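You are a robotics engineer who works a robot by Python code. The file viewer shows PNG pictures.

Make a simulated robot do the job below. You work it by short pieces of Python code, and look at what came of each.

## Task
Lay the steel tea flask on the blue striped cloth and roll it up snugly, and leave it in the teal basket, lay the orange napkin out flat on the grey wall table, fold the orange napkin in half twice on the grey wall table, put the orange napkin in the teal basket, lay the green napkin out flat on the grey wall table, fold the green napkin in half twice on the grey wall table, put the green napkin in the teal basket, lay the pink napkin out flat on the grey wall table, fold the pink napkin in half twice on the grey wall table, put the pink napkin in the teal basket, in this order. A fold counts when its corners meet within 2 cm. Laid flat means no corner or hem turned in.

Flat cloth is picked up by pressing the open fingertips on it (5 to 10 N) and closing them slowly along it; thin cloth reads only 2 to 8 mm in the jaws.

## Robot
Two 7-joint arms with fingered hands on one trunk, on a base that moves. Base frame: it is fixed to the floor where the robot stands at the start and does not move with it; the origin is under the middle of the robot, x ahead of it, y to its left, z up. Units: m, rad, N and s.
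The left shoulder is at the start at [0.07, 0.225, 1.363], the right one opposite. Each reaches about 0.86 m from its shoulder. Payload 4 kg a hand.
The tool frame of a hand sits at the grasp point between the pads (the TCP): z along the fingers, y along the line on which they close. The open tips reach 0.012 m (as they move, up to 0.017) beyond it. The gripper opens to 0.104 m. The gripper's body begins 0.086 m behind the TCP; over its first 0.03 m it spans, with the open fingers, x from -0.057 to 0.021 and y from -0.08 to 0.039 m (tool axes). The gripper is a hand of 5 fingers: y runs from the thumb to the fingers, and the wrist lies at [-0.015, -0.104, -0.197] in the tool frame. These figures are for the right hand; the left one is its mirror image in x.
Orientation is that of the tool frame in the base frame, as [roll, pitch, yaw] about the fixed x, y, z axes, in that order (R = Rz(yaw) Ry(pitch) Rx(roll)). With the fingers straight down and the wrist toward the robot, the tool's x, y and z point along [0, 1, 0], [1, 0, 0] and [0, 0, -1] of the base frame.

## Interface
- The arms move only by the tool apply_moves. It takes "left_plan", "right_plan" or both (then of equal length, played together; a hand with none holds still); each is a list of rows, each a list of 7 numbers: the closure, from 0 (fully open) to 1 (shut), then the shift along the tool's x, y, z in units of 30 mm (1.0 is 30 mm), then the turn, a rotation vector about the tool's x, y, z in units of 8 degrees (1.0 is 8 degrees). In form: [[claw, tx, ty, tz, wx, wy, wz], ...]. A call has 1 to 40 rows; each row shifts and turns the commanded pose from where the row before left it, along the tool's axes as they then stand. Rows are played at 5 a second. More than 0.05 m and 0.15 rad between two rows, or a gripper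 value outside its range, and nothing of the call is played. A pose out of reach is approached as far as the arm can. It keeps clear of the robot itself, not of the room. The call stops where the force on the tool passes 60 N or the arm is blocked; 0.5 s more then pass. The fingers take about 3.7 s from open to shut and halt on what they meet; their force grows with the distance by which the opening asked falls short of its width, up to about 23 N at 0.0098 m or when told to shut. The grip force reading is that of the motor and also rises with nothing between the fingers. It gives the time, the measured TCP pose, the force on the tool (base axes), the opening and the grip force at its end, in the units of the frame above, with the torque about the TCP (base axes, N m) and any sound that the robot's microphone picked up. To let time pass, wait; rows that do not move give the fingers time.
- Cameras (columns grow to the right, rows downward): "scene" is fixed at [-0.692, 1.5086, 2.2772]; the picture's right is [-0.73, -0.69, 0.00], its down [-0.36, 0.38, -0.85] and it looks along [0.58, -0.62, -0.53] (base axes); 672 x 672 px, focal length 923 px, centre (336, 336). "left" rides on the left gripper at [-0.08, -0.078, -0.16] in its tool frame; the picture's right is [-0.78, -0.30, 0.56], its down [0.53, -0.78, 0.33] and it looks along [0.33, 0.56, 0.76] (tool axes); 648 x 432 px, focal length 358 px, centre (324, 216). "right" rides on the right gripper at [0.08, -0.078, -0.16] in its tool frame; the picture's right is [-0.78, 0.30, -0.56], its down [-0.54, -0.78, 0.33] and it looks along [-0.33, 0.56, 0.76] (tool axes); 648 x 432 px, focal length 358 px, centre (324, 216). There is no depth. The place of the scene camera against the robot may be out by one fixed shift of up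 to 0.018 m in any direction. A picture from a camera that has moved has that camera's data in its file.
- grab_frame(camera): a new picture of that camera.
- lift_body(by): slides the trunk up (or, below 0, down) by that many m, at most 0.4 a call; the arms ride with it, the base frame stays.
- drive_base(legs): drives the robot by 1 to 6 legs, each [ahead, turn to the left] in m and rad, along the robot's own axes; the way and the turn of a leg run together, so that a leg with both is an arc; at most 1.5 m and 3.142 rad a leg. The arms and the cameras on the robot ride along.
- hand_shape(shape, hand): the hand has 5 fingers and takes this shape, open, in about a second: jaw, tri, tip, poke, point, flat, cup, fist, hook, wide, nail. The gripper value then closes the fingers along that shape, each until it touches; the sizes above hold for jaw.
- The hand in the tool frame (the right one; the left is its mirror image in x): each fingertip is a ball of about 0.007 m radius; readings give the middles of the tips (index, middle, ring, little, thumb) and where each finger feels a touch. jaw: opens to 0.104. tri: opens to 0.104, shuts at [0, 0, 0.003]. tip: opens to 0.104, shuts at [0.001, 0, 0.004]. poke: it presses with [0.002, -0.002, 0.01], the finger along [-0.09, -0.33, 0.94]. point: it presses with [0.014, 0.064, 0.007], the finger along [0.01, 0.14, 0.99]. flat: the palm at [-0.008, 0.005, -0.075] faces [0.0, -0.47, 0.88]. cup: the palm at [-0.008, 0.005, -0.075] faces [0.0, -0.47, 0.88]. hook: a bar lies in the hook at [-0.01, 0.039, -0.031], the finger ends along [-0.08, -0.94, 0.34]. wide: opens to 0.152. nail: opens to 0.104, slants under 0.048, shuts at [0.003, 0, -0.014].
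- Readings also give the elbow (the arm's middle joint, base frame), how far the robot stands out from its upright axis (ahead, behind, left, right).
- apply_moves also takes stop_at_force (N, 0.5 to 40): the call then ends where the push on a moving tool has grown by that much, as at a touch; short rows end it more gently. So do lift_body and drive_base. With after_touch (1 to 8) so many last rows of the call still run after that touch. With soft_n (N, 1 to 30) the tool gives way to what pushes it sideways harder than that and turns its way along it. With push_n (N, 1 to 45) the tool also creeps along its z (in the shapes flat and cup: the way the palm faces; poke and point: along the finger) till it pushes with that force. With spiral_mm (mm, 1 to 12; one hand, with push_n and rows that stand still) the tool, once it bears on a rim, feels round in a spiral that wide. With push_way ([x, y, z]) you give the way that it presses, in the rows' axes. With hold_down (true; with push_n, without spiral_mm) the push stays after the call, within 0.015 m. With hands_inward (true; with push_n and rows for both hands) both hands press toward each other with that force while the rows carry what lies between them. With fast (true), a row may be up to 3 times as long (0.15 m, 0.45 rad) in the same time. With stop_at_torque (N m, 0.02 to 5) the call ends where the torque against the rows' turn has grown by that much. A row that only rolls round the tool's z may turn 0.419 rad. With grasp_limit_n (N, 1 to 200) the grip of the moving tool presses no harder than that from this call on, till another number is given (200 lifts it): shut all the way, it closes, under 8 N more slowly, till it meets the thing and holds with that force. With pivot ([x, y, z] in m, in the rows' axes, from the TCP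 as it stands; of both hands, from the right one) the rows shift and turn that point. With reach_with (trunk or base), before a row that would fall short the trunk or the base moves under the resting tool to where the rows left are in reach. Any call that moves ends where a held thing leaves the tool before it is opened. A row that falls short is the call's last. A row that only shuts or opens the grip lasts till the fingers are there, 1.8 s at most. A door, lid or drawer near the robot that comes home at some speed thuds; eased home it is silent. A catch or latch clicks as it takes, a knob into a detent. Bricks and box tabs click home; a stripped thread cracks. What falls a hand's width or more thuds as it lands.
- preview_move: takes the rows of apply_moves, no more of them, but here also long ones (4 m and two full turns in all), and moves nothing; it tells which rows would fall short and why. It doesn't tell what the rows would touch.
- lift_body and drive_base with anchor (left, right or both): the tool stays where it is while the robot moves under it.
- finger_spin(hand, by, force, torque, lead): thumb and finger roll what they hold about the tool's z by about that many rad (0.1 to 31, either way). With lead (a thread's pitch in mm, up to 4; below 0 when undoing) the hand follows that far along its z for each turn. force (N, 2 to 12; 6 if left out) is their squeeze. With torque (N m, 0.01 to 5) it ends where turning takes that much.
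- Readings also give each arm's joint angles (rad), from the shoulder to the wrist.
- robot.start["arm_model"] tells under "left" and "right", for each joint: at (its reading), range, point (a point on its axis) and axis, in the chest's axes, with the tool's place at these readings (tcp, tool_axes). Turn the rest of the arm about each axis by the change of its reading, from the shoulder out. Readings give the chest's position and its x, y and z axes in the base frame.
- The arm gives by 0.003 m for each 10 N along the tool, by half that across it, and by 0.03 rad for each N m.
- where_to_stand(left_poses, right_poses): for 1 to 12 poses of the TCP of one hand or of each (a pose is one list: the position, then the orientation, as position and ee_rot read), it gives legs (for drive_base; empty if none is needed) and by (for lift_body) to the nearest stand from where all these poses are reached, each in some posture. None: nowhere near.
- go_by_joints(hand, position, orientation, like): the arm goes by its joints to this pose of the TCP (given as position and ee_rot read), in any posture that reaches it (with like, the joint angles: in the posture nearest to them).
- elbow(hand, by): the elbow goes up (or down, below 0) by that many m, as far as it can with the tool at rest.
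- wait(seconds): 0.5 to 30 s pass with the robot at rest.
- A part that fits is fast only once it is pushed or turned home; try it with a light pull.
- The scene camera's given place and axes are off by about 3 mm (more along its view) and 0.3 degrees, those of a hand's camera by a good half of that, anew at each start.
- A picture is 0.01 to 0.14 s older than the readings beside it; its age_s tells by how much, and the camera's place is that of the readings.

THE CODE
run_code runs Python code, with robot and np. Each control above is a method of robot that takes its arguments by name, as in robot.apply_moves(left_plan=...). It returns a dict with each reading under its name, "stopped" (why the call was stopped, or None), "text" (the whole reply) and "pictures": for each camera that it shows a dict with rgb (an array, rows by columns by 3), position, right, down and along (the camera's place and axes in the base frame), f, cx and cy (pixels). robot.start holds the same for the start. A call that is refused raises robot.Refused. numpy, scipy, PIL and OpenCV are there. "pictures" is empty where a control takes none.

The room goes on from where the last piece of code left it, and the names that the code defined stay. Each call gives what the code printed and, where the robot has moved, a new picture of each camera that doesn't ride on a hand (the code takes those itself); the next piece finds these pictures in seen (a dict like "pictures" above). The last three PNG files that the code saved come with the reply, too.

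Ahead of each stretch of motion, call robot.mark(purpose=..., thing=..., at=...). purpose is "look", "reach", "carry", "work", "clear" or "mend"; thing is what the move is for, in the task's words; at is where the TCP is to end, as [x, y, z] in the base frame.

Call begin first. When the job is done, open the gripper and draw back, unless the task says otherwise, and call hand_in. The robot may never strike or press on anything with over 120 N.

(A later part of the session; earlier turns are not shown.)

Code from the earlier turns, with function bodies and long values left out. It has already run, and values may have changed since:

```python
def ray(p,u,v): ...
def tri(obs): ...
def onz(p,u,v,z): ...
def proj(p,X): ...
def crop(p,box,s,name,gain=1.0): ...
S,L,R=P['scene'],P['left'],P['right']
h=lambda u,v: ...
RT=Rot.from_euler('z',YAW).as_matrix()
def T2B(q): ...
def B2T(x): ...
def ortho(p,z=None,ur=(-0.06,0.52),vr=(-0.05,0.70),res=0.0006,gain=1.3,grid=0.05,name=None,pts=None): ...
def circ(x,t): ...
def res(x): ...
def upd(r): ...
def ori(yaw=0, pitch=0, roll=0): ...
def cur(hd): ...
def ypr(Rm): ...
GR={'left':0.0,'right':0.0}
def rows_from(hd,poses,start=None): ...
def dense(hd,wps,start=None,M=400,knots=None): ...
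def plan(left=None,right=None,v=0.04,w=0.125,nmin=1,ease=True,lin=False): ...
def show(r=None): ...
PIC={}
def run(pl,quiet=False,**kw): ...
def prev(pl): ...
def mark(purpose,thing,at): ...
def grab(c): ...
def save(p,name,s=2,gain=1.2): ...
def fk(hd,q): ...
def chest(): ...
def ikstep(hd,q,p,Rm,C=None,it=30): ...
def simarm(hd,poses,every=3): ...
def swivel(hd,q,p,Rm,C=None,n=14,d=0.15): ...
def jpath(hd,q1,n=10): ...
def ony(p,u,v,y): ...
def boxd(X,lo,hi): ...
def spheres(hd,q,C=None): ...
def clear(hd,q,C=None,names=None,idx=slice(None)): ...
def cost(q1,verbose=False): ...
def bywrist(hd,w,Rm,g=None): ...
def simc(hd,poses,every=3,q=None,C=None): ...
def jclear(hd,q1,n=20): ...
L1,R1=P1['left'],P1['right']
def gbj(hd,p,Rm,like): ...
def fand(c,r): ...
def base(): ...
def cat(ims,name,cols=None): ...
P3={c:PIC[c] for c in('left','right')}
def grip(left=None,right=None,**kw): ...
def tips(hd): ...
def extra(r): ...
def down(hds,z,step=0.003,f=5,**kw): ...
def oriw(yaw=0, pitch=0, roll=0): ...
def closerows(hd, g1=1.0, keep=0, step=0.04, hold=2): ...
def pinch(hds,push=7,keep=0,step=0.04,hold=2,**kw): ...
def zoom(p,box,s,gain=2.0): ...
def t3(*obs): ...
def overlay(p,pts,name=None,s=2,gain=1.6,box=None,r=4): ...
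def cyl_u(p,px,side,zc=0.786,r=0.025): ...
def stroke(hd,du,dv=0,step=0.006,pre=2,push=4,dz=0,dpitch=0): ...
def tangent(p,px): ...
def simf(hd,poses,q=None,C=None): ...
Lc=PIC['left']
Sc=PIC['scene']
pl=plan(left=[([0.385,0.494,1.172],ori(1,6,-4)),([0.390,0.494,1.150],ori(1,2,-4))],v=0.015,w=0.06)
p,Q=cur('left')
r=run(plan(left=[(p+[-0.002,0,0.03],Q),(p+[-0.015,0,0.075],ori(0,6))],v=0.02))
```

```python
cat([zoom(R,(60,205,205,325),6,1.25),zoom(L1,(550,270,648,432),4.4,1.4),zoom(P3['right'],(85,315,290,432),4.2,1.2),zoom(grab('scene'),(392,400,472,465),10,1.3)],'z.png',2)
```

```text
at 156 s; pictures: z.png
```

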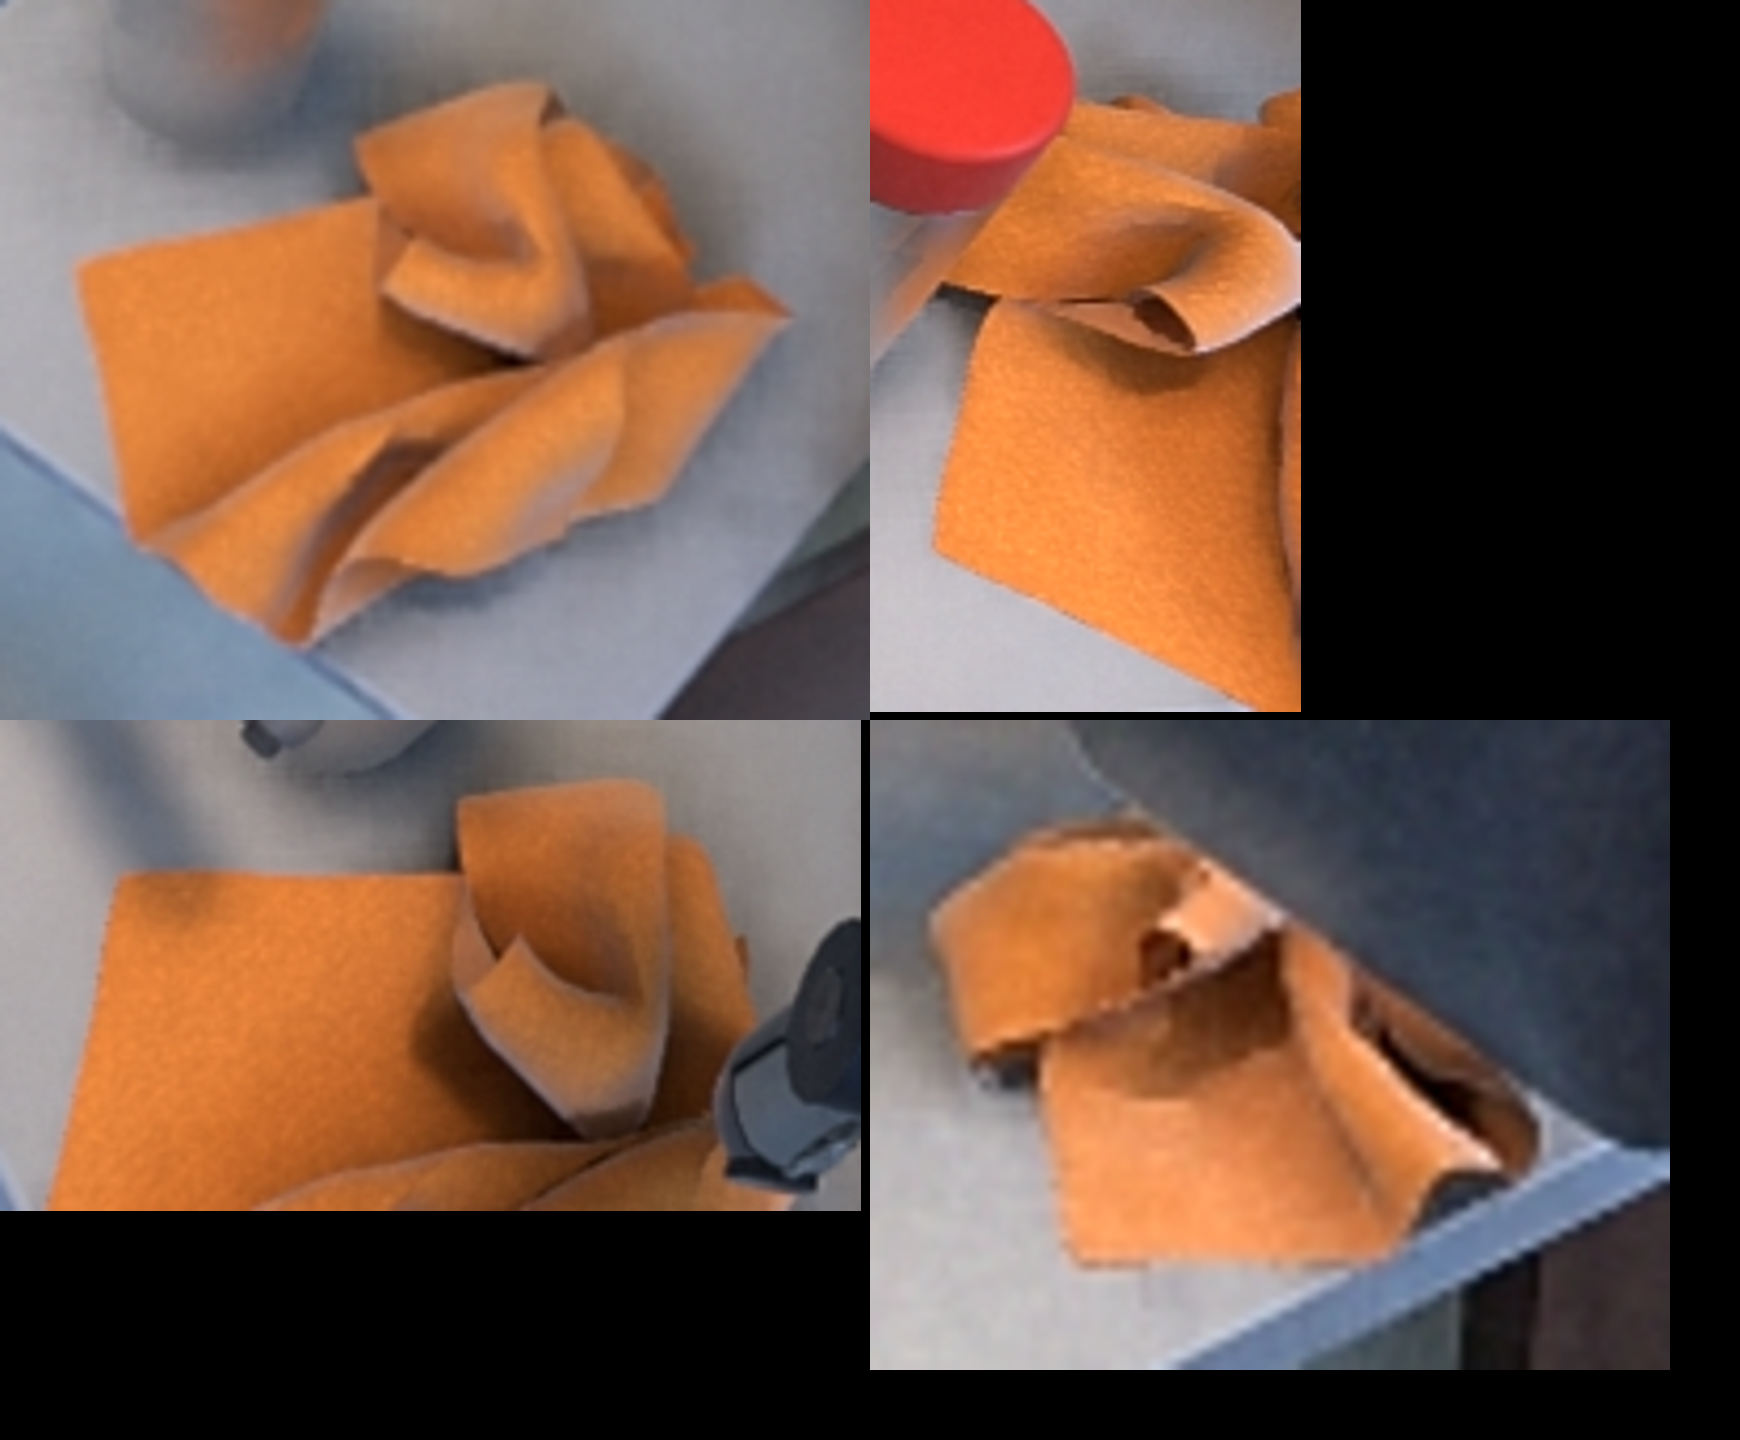

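```python
CAM={'left':([-0.08,-0.078,-0.16],[-0.78,-0.30,0.56],[0.53,-0.78,0.33],[0.33,0.56,0.76]),'right':([0.08,-0.078,-0.16],[-0.78,0.30,-0.56],[-0.54,-0.78,0.33],[-0.33,0.56,0.76])}
def vcam(hd,p,Q):
    c,a,b,d=[np.array(x) for x in CAM[hd]];B=RT@Q
    return dict(position=T2B(np.asarray(p)+Q@c),right=B@a,down=B@b,along=B@d,f=358.4,cx=324,cy=216)
def sees(hd,p,Q,pts): print(hd,np.round(proj(vcam(hd,p,Q),T2B(np.array(pts,float)))).astype(int).tolist())
nap=[[0.045,0.2,0.76],[0.0,0.09,0.78],[0.16,0.05,0.79],[0.17,0.15,0.78]]
sees('left',[0.10,0.37,0.88],ori(-75,5),nap);sees('right',[0.05,0.165,0.85],ori(60,0),nap)
pl=plan(left=[([0.26,0.485,1.225],ori(0,18),0.3),([0.135,0.47,1.20],ori(-12,24),0.3),([0.10,0.43,1.05],ori(-40,15),0.3),([0.10,0.38,0.89],ori(-72,5),0.3)],
 right=[([0.13,0.17,0.94],ori(48,8),0.0),([0.10,0.17,0.92],ori(52,5),0.1),([0.07,0.168,0.89],ori(57,2),0.2),([0.05,0.167,0.85],ori(60,0),0.36)],v=0.045)
simc('left',pl['left'],3);simf('left',pl['left']);simc('right',pl['right'],5);prev(pl)
```

```text
left [[443, 129], [457, 18], [320, 68], [321, 135]]
right [[240, 258], [185, 449], [417, 451], [392, 311]]
0 tcp [0.354 0.492 1.216] elb [0.016 0.637 1.206] [ 1.04  0.25 -0.51  1.49  0.36 -1.6   0.45] 0.0 {'back': 0.037, 'basket': 0.024, 'fan': 0.078}
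3 tcp [0.226 0.482 1.223] elb [-0.046  0.681  1.142] [ 0.76  0.39 -0.5   2.16  0.29 -1.73  0.6 ] 0.0 {'basket': 0.054, 'fan': 0.055}
6 tcp [0.125 0.465 1.186] elb [-0.126  0.724  1.105] [ 0.47  0.54 -0.46  2.51  0.38 -1.6   0.57] 0.0 {'basket': 0.05}
9 tcp [0.101 0.436 1.072] elb [-0.194  0.756  1.098] [ 0.24  0.67 -0.54  2.36  0.54 -1.17  0.29] 0.0 {'shelf': 0.041, 'basket': 0.049}
12 tcp [0.1   0.406 0.97 ] elb [-0.176  0.753  1.102] [ 0.32  0.66 -0.76  2.05  0.8  -0.94 -0.13] 0.0 {'shelf': 0.068}
15 tcp [0.1  0.38 0.89] elb [-0.139  0.723  1.097] [ 0.44  0.56 -0.94  1.73  1.03 -0.9  -0.54] 0.0 {}
left min clear {'wall': 0.341, 'back': 0.037, 'shelf': 0.041, 'basket': 0.024, 'table': 0.113, 'fan': 0.055}
fan 0.111
0 tcp [0.147 0.17  0.949] elb [-0.152 -0.155  1.183] [ 0.47  0.99 -0.96  1.94  0.88 -0.61  0.08] 0.0001 {'wall': 0.046, 'shelf': 0.051}
5 tcp [0.104 0.17  0.923] elb [-0.16  -0.161  1.186] [ 0.45  1.01 -1.03  1.98  0.9  -0.62  0.  ] 0.0002 {'wall': 0.065}
10 tcp [0.068 0.168 0.887] elb [-0.166 -0.16   1.183] [ 0.42  1.01 -1.1   1.95  0.91 -0.6  -0.11] 0.0001 {'wall': 0.077}
15 tcp [0.05  0.167 0.85 ] elb [-0.168 -0.153  1.171] [ 0.39  0.98 -1.15  1.89  0.9  -0.57 -0.18] 0.0 {'table': 0.078}
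right min clear {'wall': 0.046, 'back': 0.236, 'shelf': 0.051, 'basket': 0.085, 'table': 0.078, 'fan': 0.537}
16 rows: ['left hand would fall short: row 7 (row 7: joint 4 at its end (1 is at the shoulder); short by 0.017 m and 0.07 rad; another posture of the arm reaches the last pose; with reach_with the robot looks for a place from which the rows are in reach)']
at 156 s; pictures: scene
```

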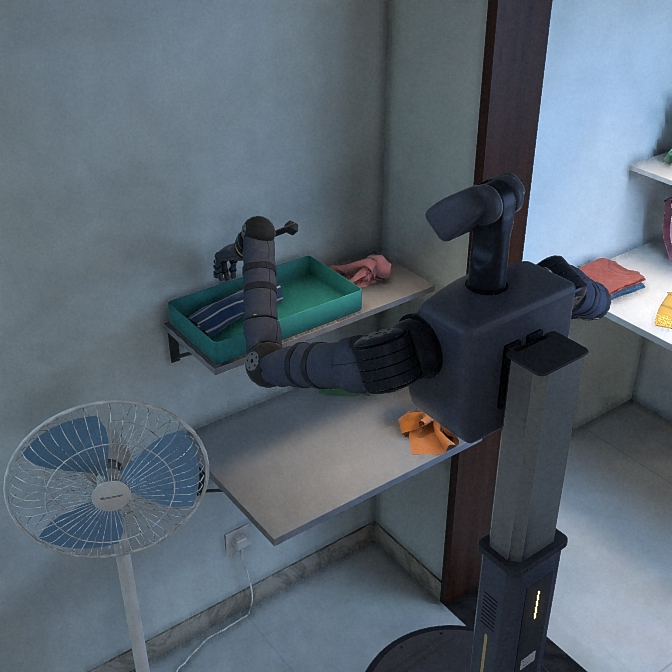

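```python
mark('reach','orange napkin',[0.05,0.167,0.85])
r=upd(robot.drive_base(legs=[[-0.07,0]]));print(base())
r=upd(robot.hand_shape(shape='tip',hand='right'));GR['right']=0;show()
pl=plan(left=[([0.20,0.485,1.225],ori(0,14),0.3),([0.115,0.47,1.19],ori(-15,18),0.3),([0.10,0.43,1.08],ori(-42,12),0.3),([0.10,0.38,0.98],ori(-72,5),0.3)],
 right=[([0.072,0.168,0.948],ori(48,8),0.1),([0.065,0.168,0.945],ori(52,5),0.2),([0.057,0.168,0.942],ori(57,2),0.3),([0.05,0.167,0.94],ori(60,0),0.36)],v=0.045)
simc('left',pl['left'],3);simf('left',pl['left']);simc('right',pl['right'],0)
if prev(pl):
    r=run(pl,quiet=True)
    r=upd(robot.lift_body(by=-0.09));show();extra(r)
    save(grab('left'),'l.png',gain=1.2);save(grab('right'),'r.png',gain=1.2)
```

```text
(np.float64(-0.3940365670689393), np.float64(0.32858664582195873), np.float64(0.027720603280897205))
left p [0.3053 0.4906 1.2112] ypr [-0.3  5.8  0.2] w 0.0697 gf 0.0 F [ 0.3 -1.5 -0.9] elb [-0.039  0.629  1.216] q [1.082, 0.227, -0.517, 1.389, 0.37, -1.574, 0.424]
right p [0.0808 0.1675 0.95  ] ypr [45.1 10.2  0. ] w 0.0969 gf 0.1 F [ 0.6 -1.4  0.7] elb [-0.219 -0.159  1.184] q [0.452, 0.995, -0.949, 1.957, 0.852, -0.599, 0.11]
stopped None clock 158.7 chest [-0.3963  0.3303  1.3526]
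0 tcp [0.284 0.49  1.218] elb [-0.052  0.635  1.208] [ 1.05  0.25 -0.51  1.48  0.36 -1.6   0.45] 0.0 {'basket': 0.026}
3 tcp [0.153 0.48  1.215] elb [-0.116  0.682  1.143] [ 0.76  0.4  -0.47  2.13  0.38 -1.73  0.55] 0.0 {'basket': 0.05}
6 tcp [0.105 0.453 1.144] elb [-0.183  0.716  1.109] [ 0.52  0.52 -0.45  2.23  0.59 -1.45  0.33] 0.0 {'shelf': 0.069, 'basket': 0.045}
9 tcp [0.1   0.421 1.059] elb [-0.195  0.72   1.104] [ 0.47  0.54 -0.57  2.01  0.84 -1.22 -0.06] 0.0 {'shelf': 0.041, 'basket': 0.054}
12 tcp [0.1   0.386 0.99 ] elb [-0.168  0.697  1.107] [ 0.56  0.47 -0.72  1.73  1.07 -1.18 -0.5 ] 0.0 {'shelf': 0.061, 'basket': 0.079}
13 tcp [0.1  0.38 0.98] elb [-0.162  0.69   1.107] [ 0.58  0.44 -0.75  1.67  1.1  -1.18 -0.57] 0.0 {'shelf': 0.067}
left min clear {'wall': 0.341, 'back': 0.106, 'shelf': 0.04, 'basket': 0.026, 'table': 0.203, 'fan': 0.095}
fan 0.159
right min clear {'wall': 0.085, 'back': 0.304, 'shelf': 0.095, 'basket': 0.123, 'table': 0.168, 'fan': 0.537}
14 rows: ['every row is in reach']
left p [0.1003 0.3802 0.8908] ypr [-71.9   5.   -0.2] w 0.0733 gf 0.2 F [-0.6 -0.2  0.2] elb [-0.159  0.692  1.015] q [0.569, 0.447, -0.738, 1.702, 1.086, -1.19, -0.553]
right p [0.0503 0.1668 0.8511] ypr [59.9  0.2 -0.1] w 0.0692 gf 0.1 F [ 0.6 -2.2  1.1] elb [-0.195 -0.156  1.107] q [0.602, 0.991, -1.077, 1.936, 1.126, -0.777, -0.227]
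stopped None clock 164.0 chest [-0.3962  0.3303  1.2625]
['left_ft_torque: [-0.11, -0.24, 0.03]', 'left_shape: jaw', 'left_fingertips: [[-0.0062, 0.0426, 0.0043], [0.0114, 0.0435, 0.0037], [0.0288, 0.044, -0.0004], [0.0428, 0.0449, -0.0131], [-0.0002, -0.0438, 0.0033]]', 'right_ft_torque: [0.05, 0.27, 0.39]', 'right_shape: tip', 'right_fingertips: [[0.0004, 0.0395, 0.0035], [-0.0097, -0.004, -0.0475], [-0.0248, -0.0071, -0.0555], [-0.0363, -0.008, -0.0615], [0.0, -0.0401, 0.0025]]']
at 164 s; pictures: scene, l.png, r.png
```

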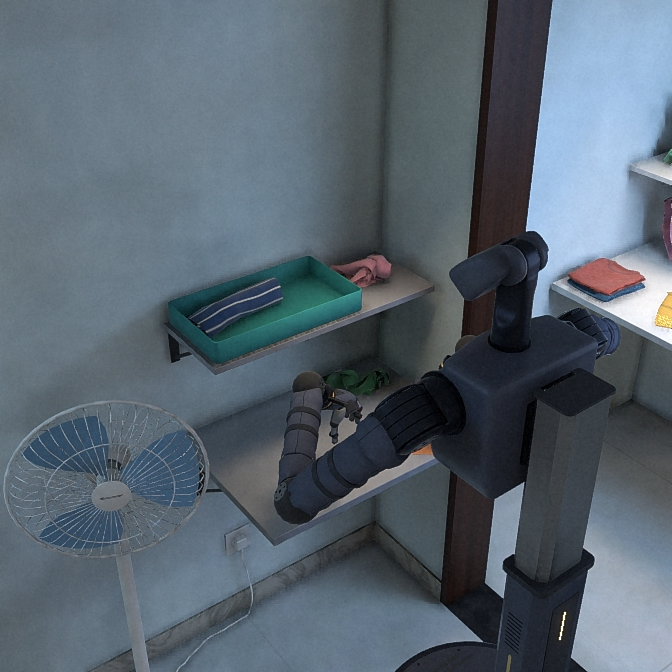

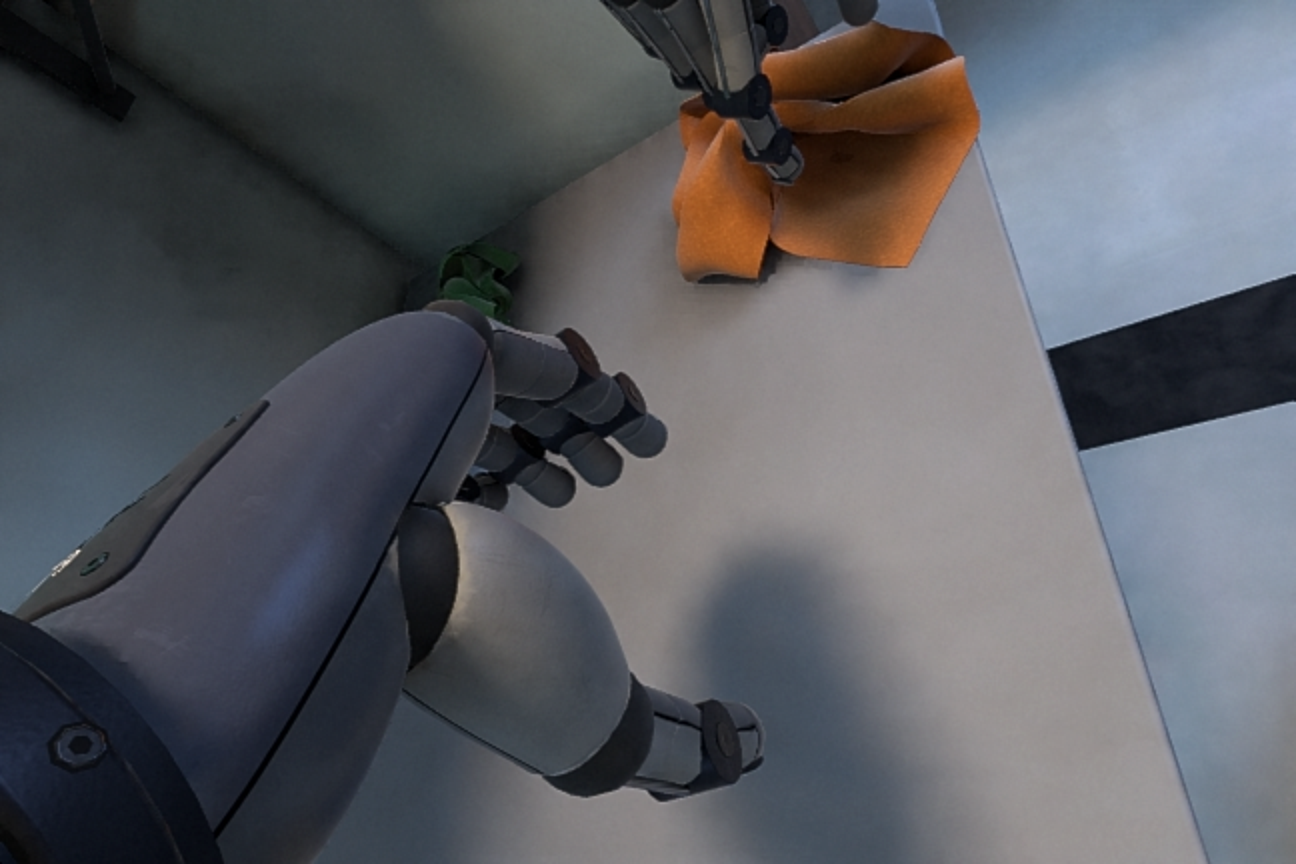

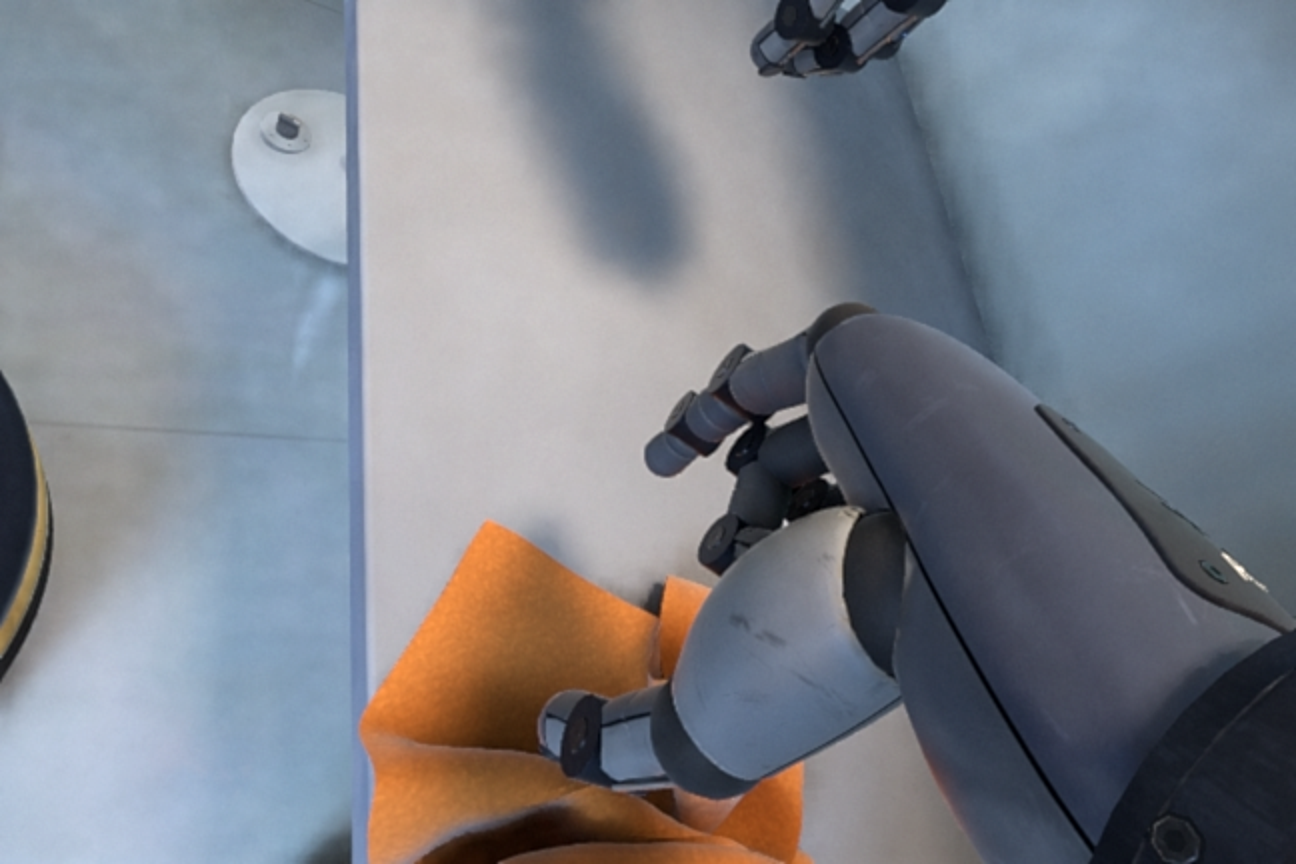

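```python
Lc,Rc=PIC['left'],PIC['right']
print(t3((Rc,487,520),(Lc,908,267)),t3((Rc,657,617),(Lc,772,243)),t3((Rc,359,722),(Lc,979,135)))
ortho(Rc,z=0.761,ur=(-0.03,0.18),vr=(0.08,0.27),res=0.0003,gain=1.1,grid=0.02,name='o.png')
```

```text
(array([0.0486, 0.2027, 0.7563]), array([0.0006, 0.0006])) (array([0.1131, 0.1603, 0.7674]), array([0.0012, 0.0012])) (array([0.0026, 0.1371, 0.7529]), array([0.0002, 0.0002]))
at 164 s; pictures: o.png
```

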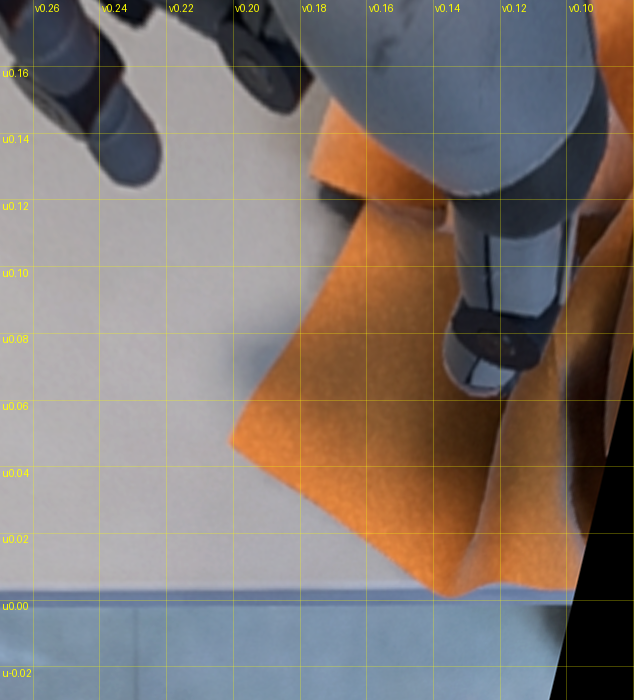

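```python
def sweep(hds,g1=1.0,keep=-1,step=0.04,dp=0.7,push=9,hold=2,W=0.104,pre=0):
    hds=[hds] if isinstance(hds,str) else hds;a={}
    for hd in hds:
        g0=GR[hd];n=int(np.ceil((g1-g0)/step-1e-6));d=(g1-g0)/n
        a[hd+'_plan']=[[g0,0,0,0,0,0,0]]*pre+[[g0+d*(i+1),0,keep*d*W/2/0.03,0,-dp/n/8,0,0] for i in range(n)]+[[g1,0,0,0,0,0,0]]*hold;GR[hd]=g1
    r=upd(robot.apply_moves(**a,**({'push_n':push} if push else {})));show();extra(r);return r
Q=ori(56,0.7)
r=run(plan(right=[([0.055,0.180,0.805],Q),([0.054,0.1785,0.776],Q)],v=0.02),quiet=True)
r=grip(right=[0.36]*6,push_n=9);extra(r);print(tips('right'))
a=zoom(grab('right'),(150,150,450,432),2.5,1.2)
mark('work','orange napkin',[0.036,0.152,0.772])
r=sweep('right',g1=0.76,hold=1);print(tips('right'))
cat([a,zoom(grab('right'),(150,150,450,432),2.5,1.2)],'z.png');crop(grab('left'),(300,0,560,180),4,'l.png',1.3)
```

```text
left p [0.1001 0.3803 0.89  ] ypr [-71.9   5.   -0.2] w 0.0733 gf 0.1 F [-0.8 -0.4  0.6] elb [-0.159  0.692  1.015] q [0.567, 0.447, -0.738, 1.702, 1.086, -1.19, -0.555]
right p [0.0538 0.1792 0.7722] ypr [56.3  0.3  0.2] w 0.0692 gf 0.2 F [ 2.3 -1.7  8.1] elb [-0.197 -0.129  1.067] q [0.506, 0.864, -1.115, 1.747, 0.995, -0.648, -0.208]
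stopped None clock 166.9 chest [-0.3963  0.3307  1.2625]
['left_mean force: [-0.96, 0.23, 0.42]', 'left_ft_torque: [0.01, -0.29, -0.05]', 'left_shape: jaw', 'left_fingertips: [[-0.0062, 0.0426, 0.0043], [0.0114, 0.0435, 0.0037], [0.0288, 0.044, -0.0004], [0.0428, 0.0449, -0.0131], [-0.0002, -0.0438, 0.0033]]', 'right_mean force: [1.92, -1.63, 6.75]', 'right_ft_torque: [-0.36, 0.64, 0.34]', 'right_shape: tip', 'right_fingertips: [[0.0004, 0.0395, 0.0035], [-0.0097, -0.004, -0.0475], [-0.0248, -0.0071, -0.0555], [-0.0363, -0.008, -0.0615], [0.0, -0.0401, 0.0025]]']
[[0.0754 0.2122 0.7689]
 [0.0596 0.1701 0.8196]
 [0.0704 0.1591 0.8276]
 [0.0795 0.152  0.8335]
 [0.0315 0.1458 0.7695]]
left p [0.0997 0.3804 0.8902] ypr [-71.9   5.   -0.2] w 0.0733 gf 0.0 F [-1.  -0.6  0.3] elb [-0.159  0.692  1.015] q [0.567, 0.447, -0.738, 1.702, 1.086, -1.19, -0.555]
right p [0.0426 0.1633 0.771 ] ypr [56.1  1.5  0. ] w 0.015 gf 1.0 F [ 0.9 -1.1 10.5] elb [-0.209 -0.142  1.076] q [0.471, 0.922, -1.112, 1.773, 1.023, -0.586, -0.239]
stopped None clock 169.6 chest [-0.3968  0.3308  1.2626]
['left_ft_torque: [-0.08, -0.29, -0.02]', 'left_shape: jaw', 'left_fingertips: [[-0.0062, 0.0426, 0.0043], [0.0114, 0.0435, 0.0037], [0.0288, 0.044, -0.0004], [0.0428, 0.0449, -0.0131], [-0.0002, -0.0438, 0.0033]]', 'right_ft_torque: [-0.03, 0.37, 0.33]', 'right_shape: tip', 'right_fingertips: [[0.0016, 0.0105, 0.002], [-0.0077, -0.0045, -0.052], [-0.0254, -0.0055, -0.0601], [-0.0371, -0.0067, -0.0657], [0.0008, -0.0087, 0.0008]]', 'right_touch: [-, -, -, -, [0.0034, -0.0114, 0.0108]]']
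[[0.0471 0.1729 0.7693]
 [0.0457 0.1541 0.8229]
 [0.0597 0.1432 0.8309]
 [0.0687 0.1356 0.8365]
 [0.0371 0.1565 0.77  ]]
at 170 s; pictures: scene, z.png, l.png
```

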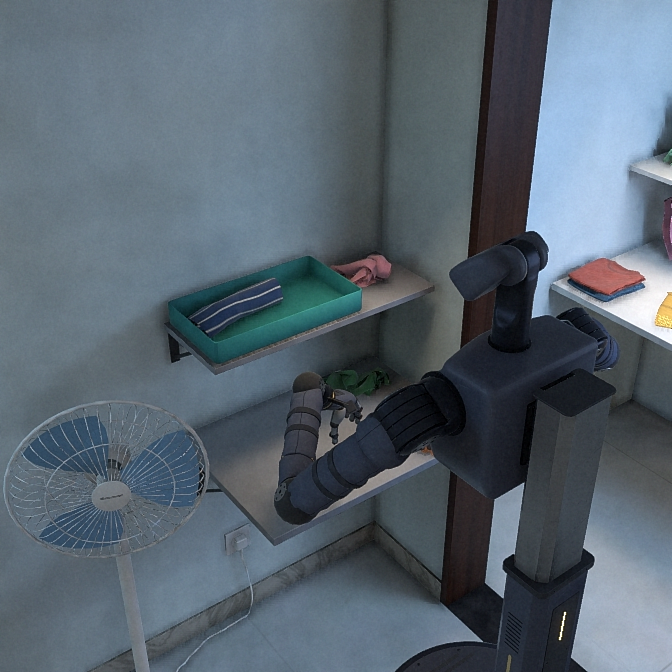

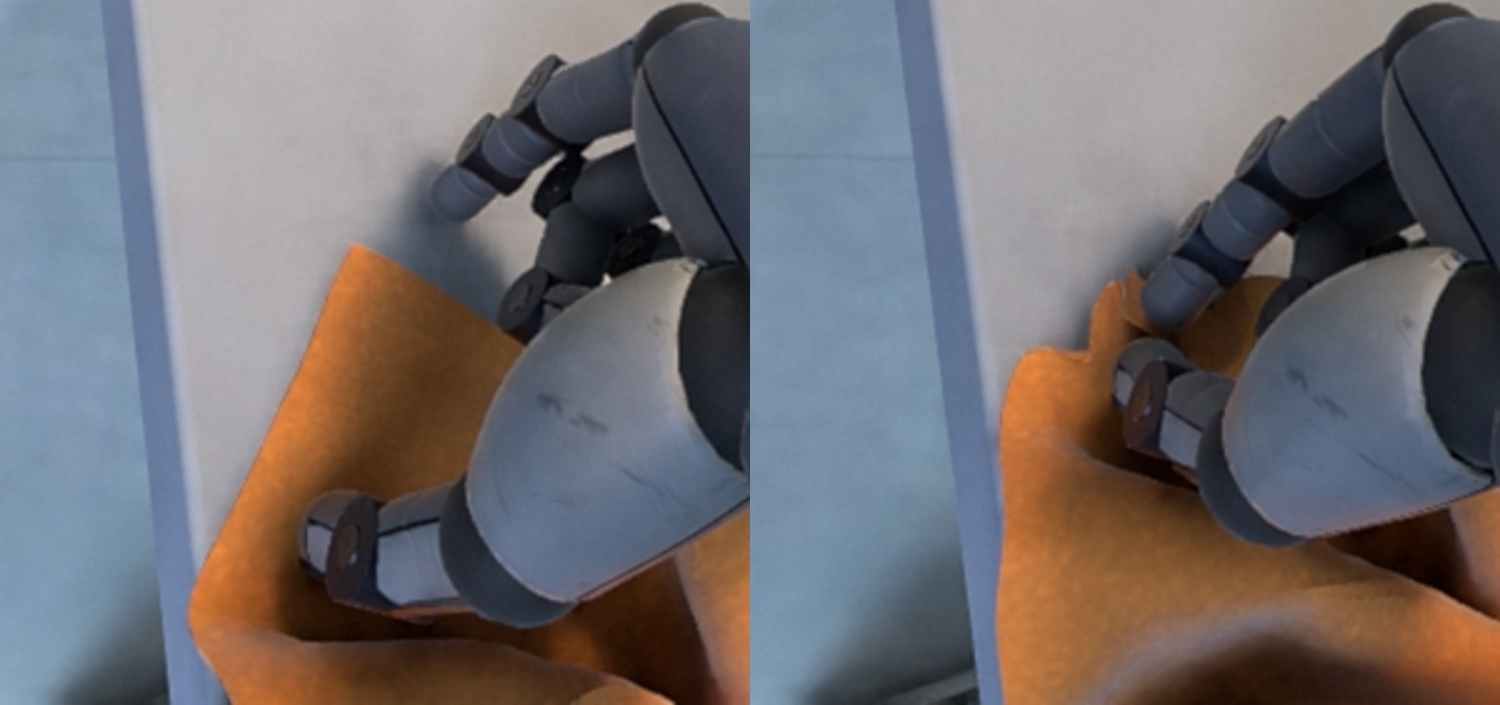

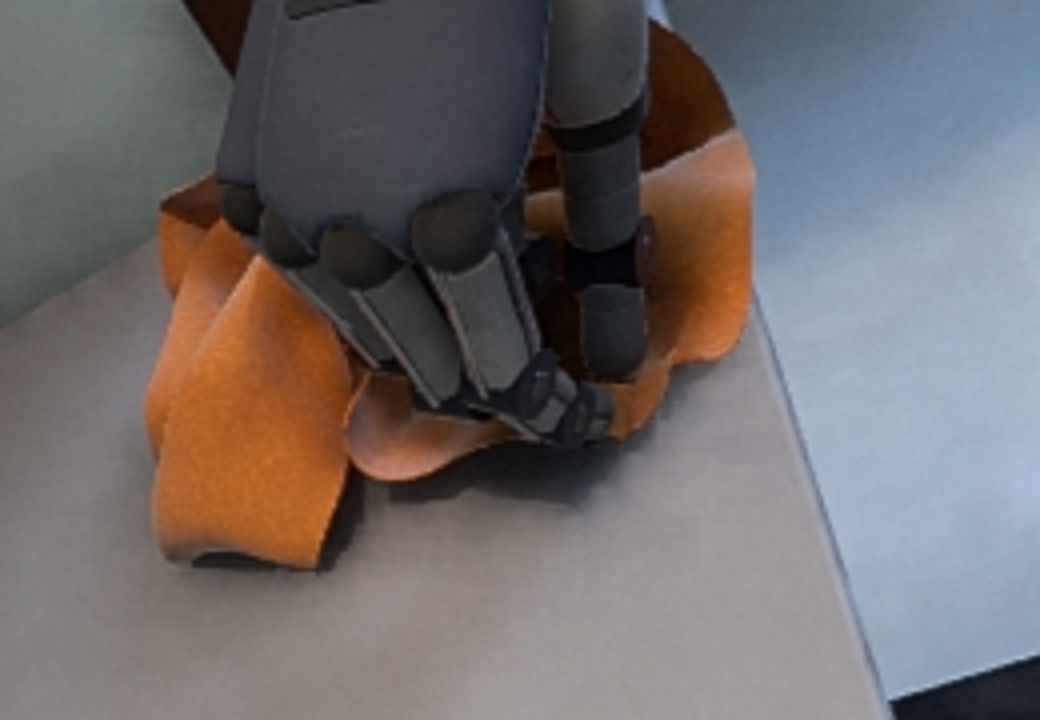

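```python
r=sweep('right',g1=1.0,keep=0,step=0.05,dp=0,push=7,hold=2)
p,Q=cur('right')
mark('carry','orange napkin',[0.07,0.30,1.08])
r=run(plan(right=[(p+[0.004,0.008,0.03],Q),(p+[0.012,0.03,0.07],Q)],v=0.02));extra(r)
cat([zoom(grab('right'),(100,150,450,432),2.5,1.2),zoom(grab('left'),(300,0,560,240),3,1.3)],'z.png')
```

```text
left p [0.0995 0.3801 0.8904] ypr [-71.9   5.   -0.2] w 0.0733 gf 0.0 F [-1.1 -0.   0.6] elb [-0.16   0.692  1.015] q [0.567, 0.447, -0.738, 1.703, 1.086, -1.19, -0.553]
right p [0.0424 0.1627 0.7712] ypr [56.1  1.3  0.1] w 0.0074 gf 23.2 F [ 0.1 -1.1  6. ] elb [-0.209 -0.142  1.076] q [0.471, 0.923, -1.112, 1.775, 1.021, -0.59, -0.237]
stopped None clock 172.3 chest [-0.3966  0.3305  1.2625]
['left_mean force: [-1.22, 0.13, 0.3]', 'left_ft_torque: [-0.14, -0.27, -0.13]', 'left_shape: jaw', 'left_fingertips: [[-0.0062, 0.0426, 0.0043], [0.0114, 0.0435, 0.0037], [0.0288, 0.044, -0.0004], [0.0428, 0.0449, -0.0131], [-0.0002, -0.0438, 0.0033]]', 'right_mean force: [-0.34, -1.38, 6.58]', 'right_ft_torque: [0.01, 0.15, 0.25]', 'right_shape: tip', 'right_fingertips: [[0.0016, 0.0068, 0.0023], [-0.008, -0.0026, -0.0593], [-0.0247, -0.0055, -0.0657], [-0.0369, -0.0064, -0.0705], [-0.0009, -0.006, 0.0006]]']
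left p [0.1    0.38   0.8903] ypr [-71.9   5.   -0.2] w 0.0733 gf 0.1 F [-0.4 -0.2  1. ] elb [-0.159  0.692  1.015] q [0.567, 0.447, -0.738, 1.703, 1.086, -1.19, -0.553]
right p [0.0532 0.1914 0.838 ] ypr [56.1  1.   0. ] w 0.007 gf 22.9 F [ 1.1 -2.6  1.4] elb [-0.192 -0.14   1.085] q [0.555, 0.913, -1.058, 1.925, 0.974, -0.782, -0.084]
stopped None clock 173.7 chest [-0.3959  0.3305  1.2625]
 err right [-0.0012 -0.0014 -0.0032] 0.3
['left_ft_torque: [-0.03, -0.15, -0.18]', 'left_shape: jaw', 'left_fingertips: [[-0.0062, 0.0426, 0.0043], [0.0114, 0.0435, 0.0037], [0.0288, 0.044, -0.0004], [0.0428, 0.0449, -0.0131], [-0.0002, -0.0438, 0.0033]]', 'right_ft_torque: [0.06, 0.35, 0.32]', 'right_shape: tip', 'right_fingertips: [[0.0016, 0.0068, 0.0023], [-0.008, -0.0026, -0.0593], [-0.0247, -0.0055, -0.0657], [-0.0369, -0.0064, -0.0705], [-0.0009, -0.006, 0.0006]]']
at 174 s; pictures: scene, z.png
```

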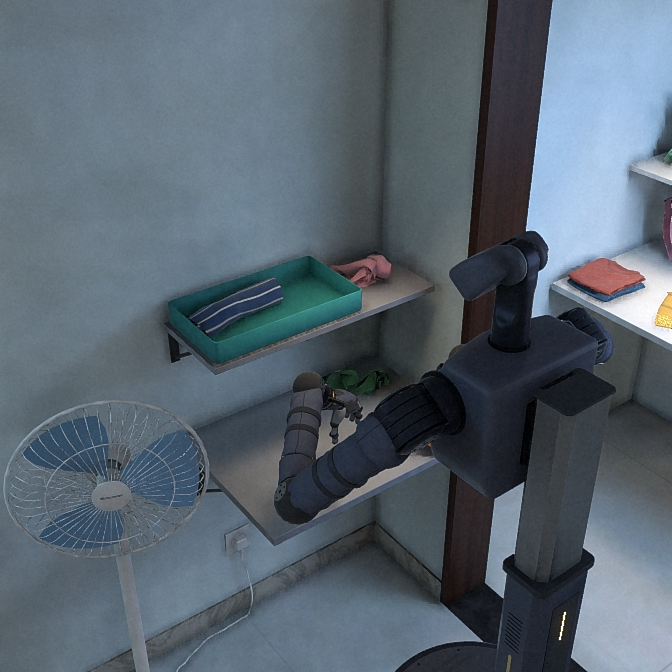

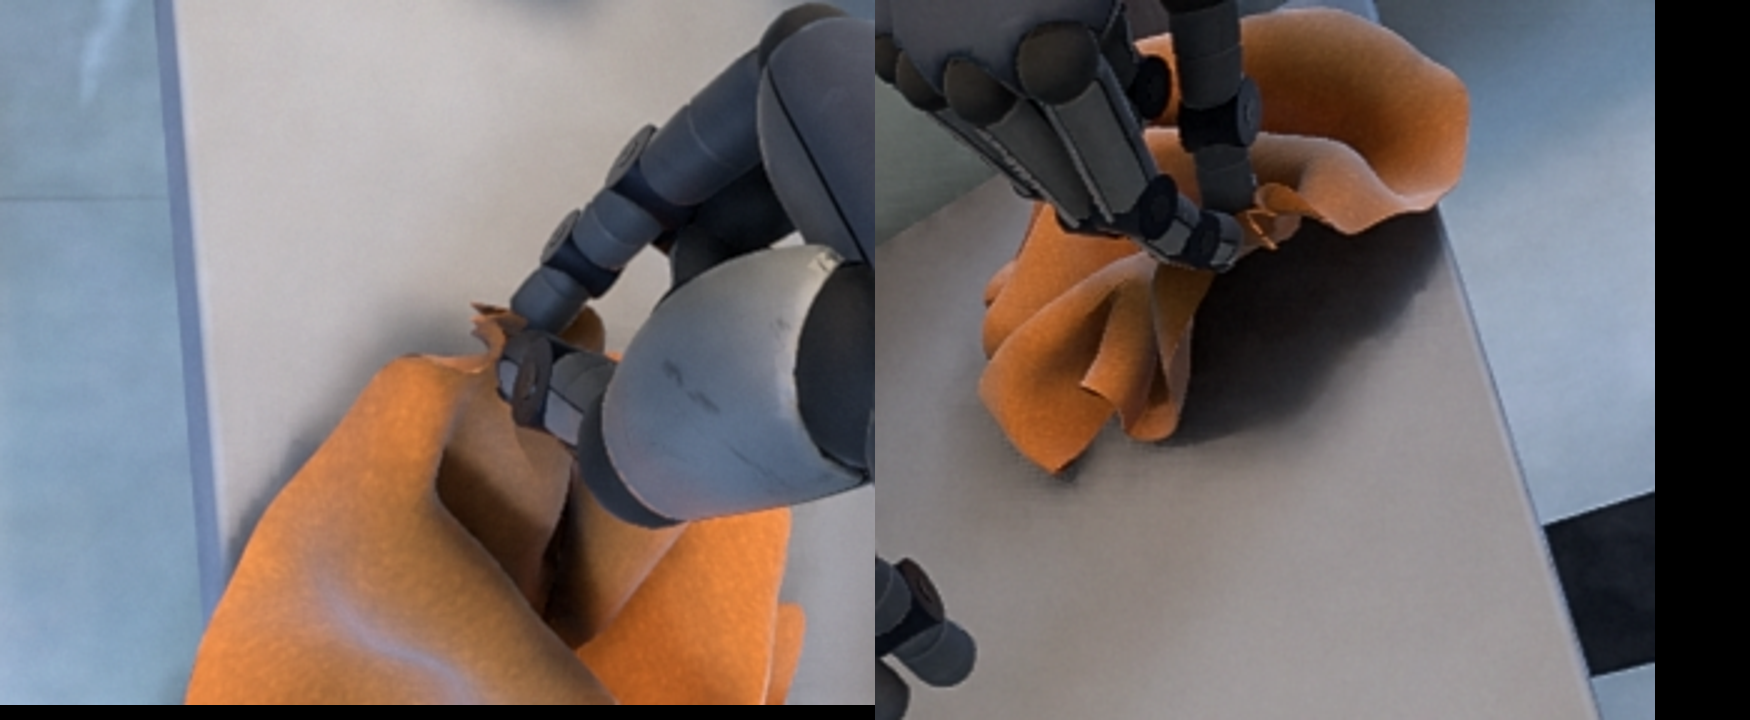

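```python
hang=[[0.07,0.25,z] for z in(1.09,0.95,0.85,0.77)]+[[0.0,0.25,0.86],[0.15,0.25,0.86],[0.07,0.33,0.86],[0.07,0.17,0.86]]
for p,Q in[([0.06,0.44,0.90],ori(-10,0,-75)),([0.06,0.44,0.92],ori(-25,0,-65)),([0.05,0.45,0.92],ori(-45,20,-40)),([0.05,0.45,0.92],ori(-75,40,0)),([0.08,0.45,0.93],ori(-60,25,-25))]:
    sees('left',p,Q,hang)
sees('right',[0.07,0.25,1.10],ori(45,0),hang);sees('right',[0.07,0.25,1.10],ori(45,-12),hang)
print(proj(S,T2B(np.array(hang))).round())
```

```text
left [[692, 97], [508, 221], [421, 280], [368, 316], [471, 342], [388, 211], [384, 282], [461, 269]]
left [[634, 15], [474, 169], [404, 236], [364, 275], [460, 283], [360, 175], [369, 257], [441, 211]]
left [[520, -109], [462, 111], [437, 204], [422, 260], [511, 226], [373, 169], [398, 236], [470, 166]]
left [[268, 9], [360, 134], [417, 210], [458, 265], [476, 170], [354, 232], [400, 247], [420, 171]]
left [[424, -111], [439, 99], [446, 195], [450, 253], [526, 192], [371, 183], [423, 238], [461, 149]]
right [[307, 285], [221, 315], [189, 326], [171, 333], [116, 353], [259, 301], [171, 253], [214, 404]]
right [[309, 282], [238, 282], [214, 282], [200, 282], [147, 303], [281, 263], [198, 213], [234, 353]]
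[[396. 352.]
 [394. 400.]
 [393. 432.]
 [392. 457.]
 [411. 443.]
 [373. 413.]
 [368. 440.]
 [417. 417.]]
at 174 s; pictures: none, as the robot has not moved
```

```python
r=upd(robot.hand_shape(shape='tip',hand='left'));GR['left']=0
pl=plan(right=[([0.06,0.22,0.95],ori(52,0)),([0.07,0.25,1.11],ori(45,0))],left=[([0.08,0.42,0.895],ori(-45,2,-35),0.2),([0.06,0.44,0.89],ori(-12,0,-72),0.35)],v=0.03)
simc('left',pl['left'],4);simf('left',pl['left']);simc('right',pl['right'],4)
if prev(pl):
    r=run(pl)
```

```text
0 tcp [0.098 0.384 0.891] elb [-0.164  0.691  1.016] [ 0.57  0.44 -0.72  1.67  1.12 -1.2  -0.54] 0.0 {}
4 tcp [0.085 0.412 0.895] elb [-0.185  0.703  1.009] [ 0.5   0.48 -0.57  1.6   1.31 -1.24 -0.29] 0.0 {}
8 tcp [0.073 0.429 0.894] elb [-0.233  0.711  0.99 ] [ 0.32  0.5  -0.4   1.58  1.5  -1.15 -0.13] 0.0 {}
12 tcp [0.061 0.439 0.891] elb [-0.301  0.696  0.965] [ 0.07  0.45 -0.22  1.59  1.69 -0.98 -0.05] 0.0 {'fan': 0.073}
13 tcp [0.06 0.44 0.89] elb [-0.309  0.692  0.962] [ 0.04  0.43 -0.2   1.59  1.72 -0.96 -0.04] 0.0 {'fan': 0.074}
left min clear {'wall': 0.346, 'back': 0.285, 'shelf': 0.086, 'basket': 0.099, 'table': 0.085, 'fan': 0.073}
fan 0.09
0 tcp [0.054 0.194 0.846] elb [-0.194 -0.138  1.085] [ 0.58  0.9  -1.05  1.92  0.99 -0.81 -0.08] 0.0002 {'table': 0.073}
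4 tcp [0.058 0.212 0.917] elb [-0.172 -0.134  1.097] [ 0.68  0.88 -1.    2.05  0.98 -1.01  0.1 ] 0.0 {}
8 tcp [0.063 0.23  1.   ] elb [-0.138 -0.121  1.116] [ 0.85  0.83 -0.94  2.14  1.03 -1.24  0.27] 0.0 {}
12 tcp [0.069 0.248 1.097] elb [-0.09  -0.095  1.151] [ 1.07  0.72 -0.87  2.15  1.15 -1.48  0.43] 0.0 {'shelf': 0.068, 'basket': 0.076}
13 tcp [0.07 0.25 1.11] elb [-0.084 -0.091  1.158] [ 1.1   0.71 -0.86  2.14  1.17 -1.5   0.45] 0.0 {'shelf': 0.069, 'basket': 0.075}
right min clear {'wall': 0.106, 'back': 0.31, 'shelf': 0.068, 'basket': 0.075, 'table': 0.073, 'fan': 0.464}
14 rows: ['every row is in reach']
left p [0.0599 0.4399 0.8901] ypr [-13.4   1.  -71.9] w 0.0697 gf 0.2 F [-0.  -0.5 -0.6] elb [-0.308  0.694  0.963] q [0.024, 0.438, -0.197, 1.607, 1.721, -0.96, -0.054]
right p [0.07   0.2496 1.1095] ypr [45.1  0.1  0. ] w 0.0068 gf 23.1 F [ 0.6 -2.5 -0.5] elb [-0.079 -0.092  1.154] q [1.089, 0.714, -0.843, 2.169, 1.161, -1.517, 0.457]
stopped None clock 179.3 chest [-0.3958  0.3303  1.2625]
 err left [-0.0001 -0.0001  0.0001] 0.5
 err right [-0.     -0.0004 -0.0005] 0.1
at 180 s; pictures: scene
```

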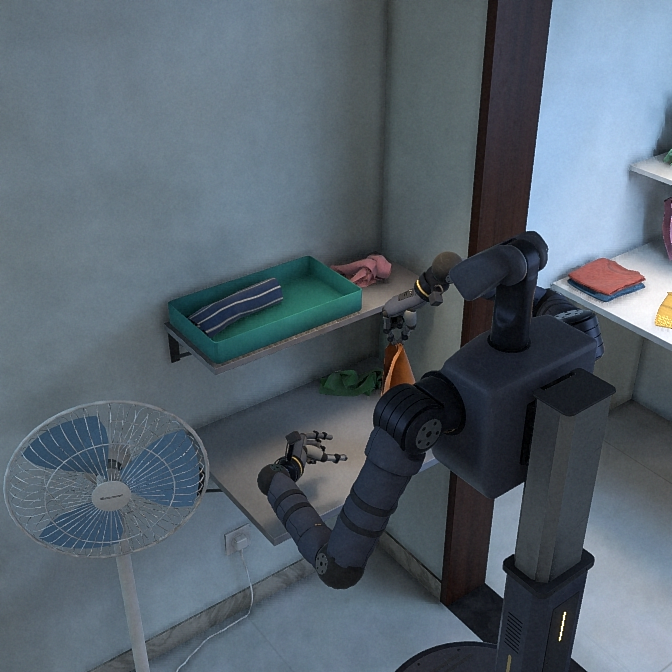

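```python
save(grab('left'),'l.png',gain=1.3);save(grab('right'),'r.png',gain=1.2);crop(grab('scene'),(320,330,470,490),6,'s.png',1.5)
```

```text
at 183 s; pictures: l.png, r.png, s.png
```

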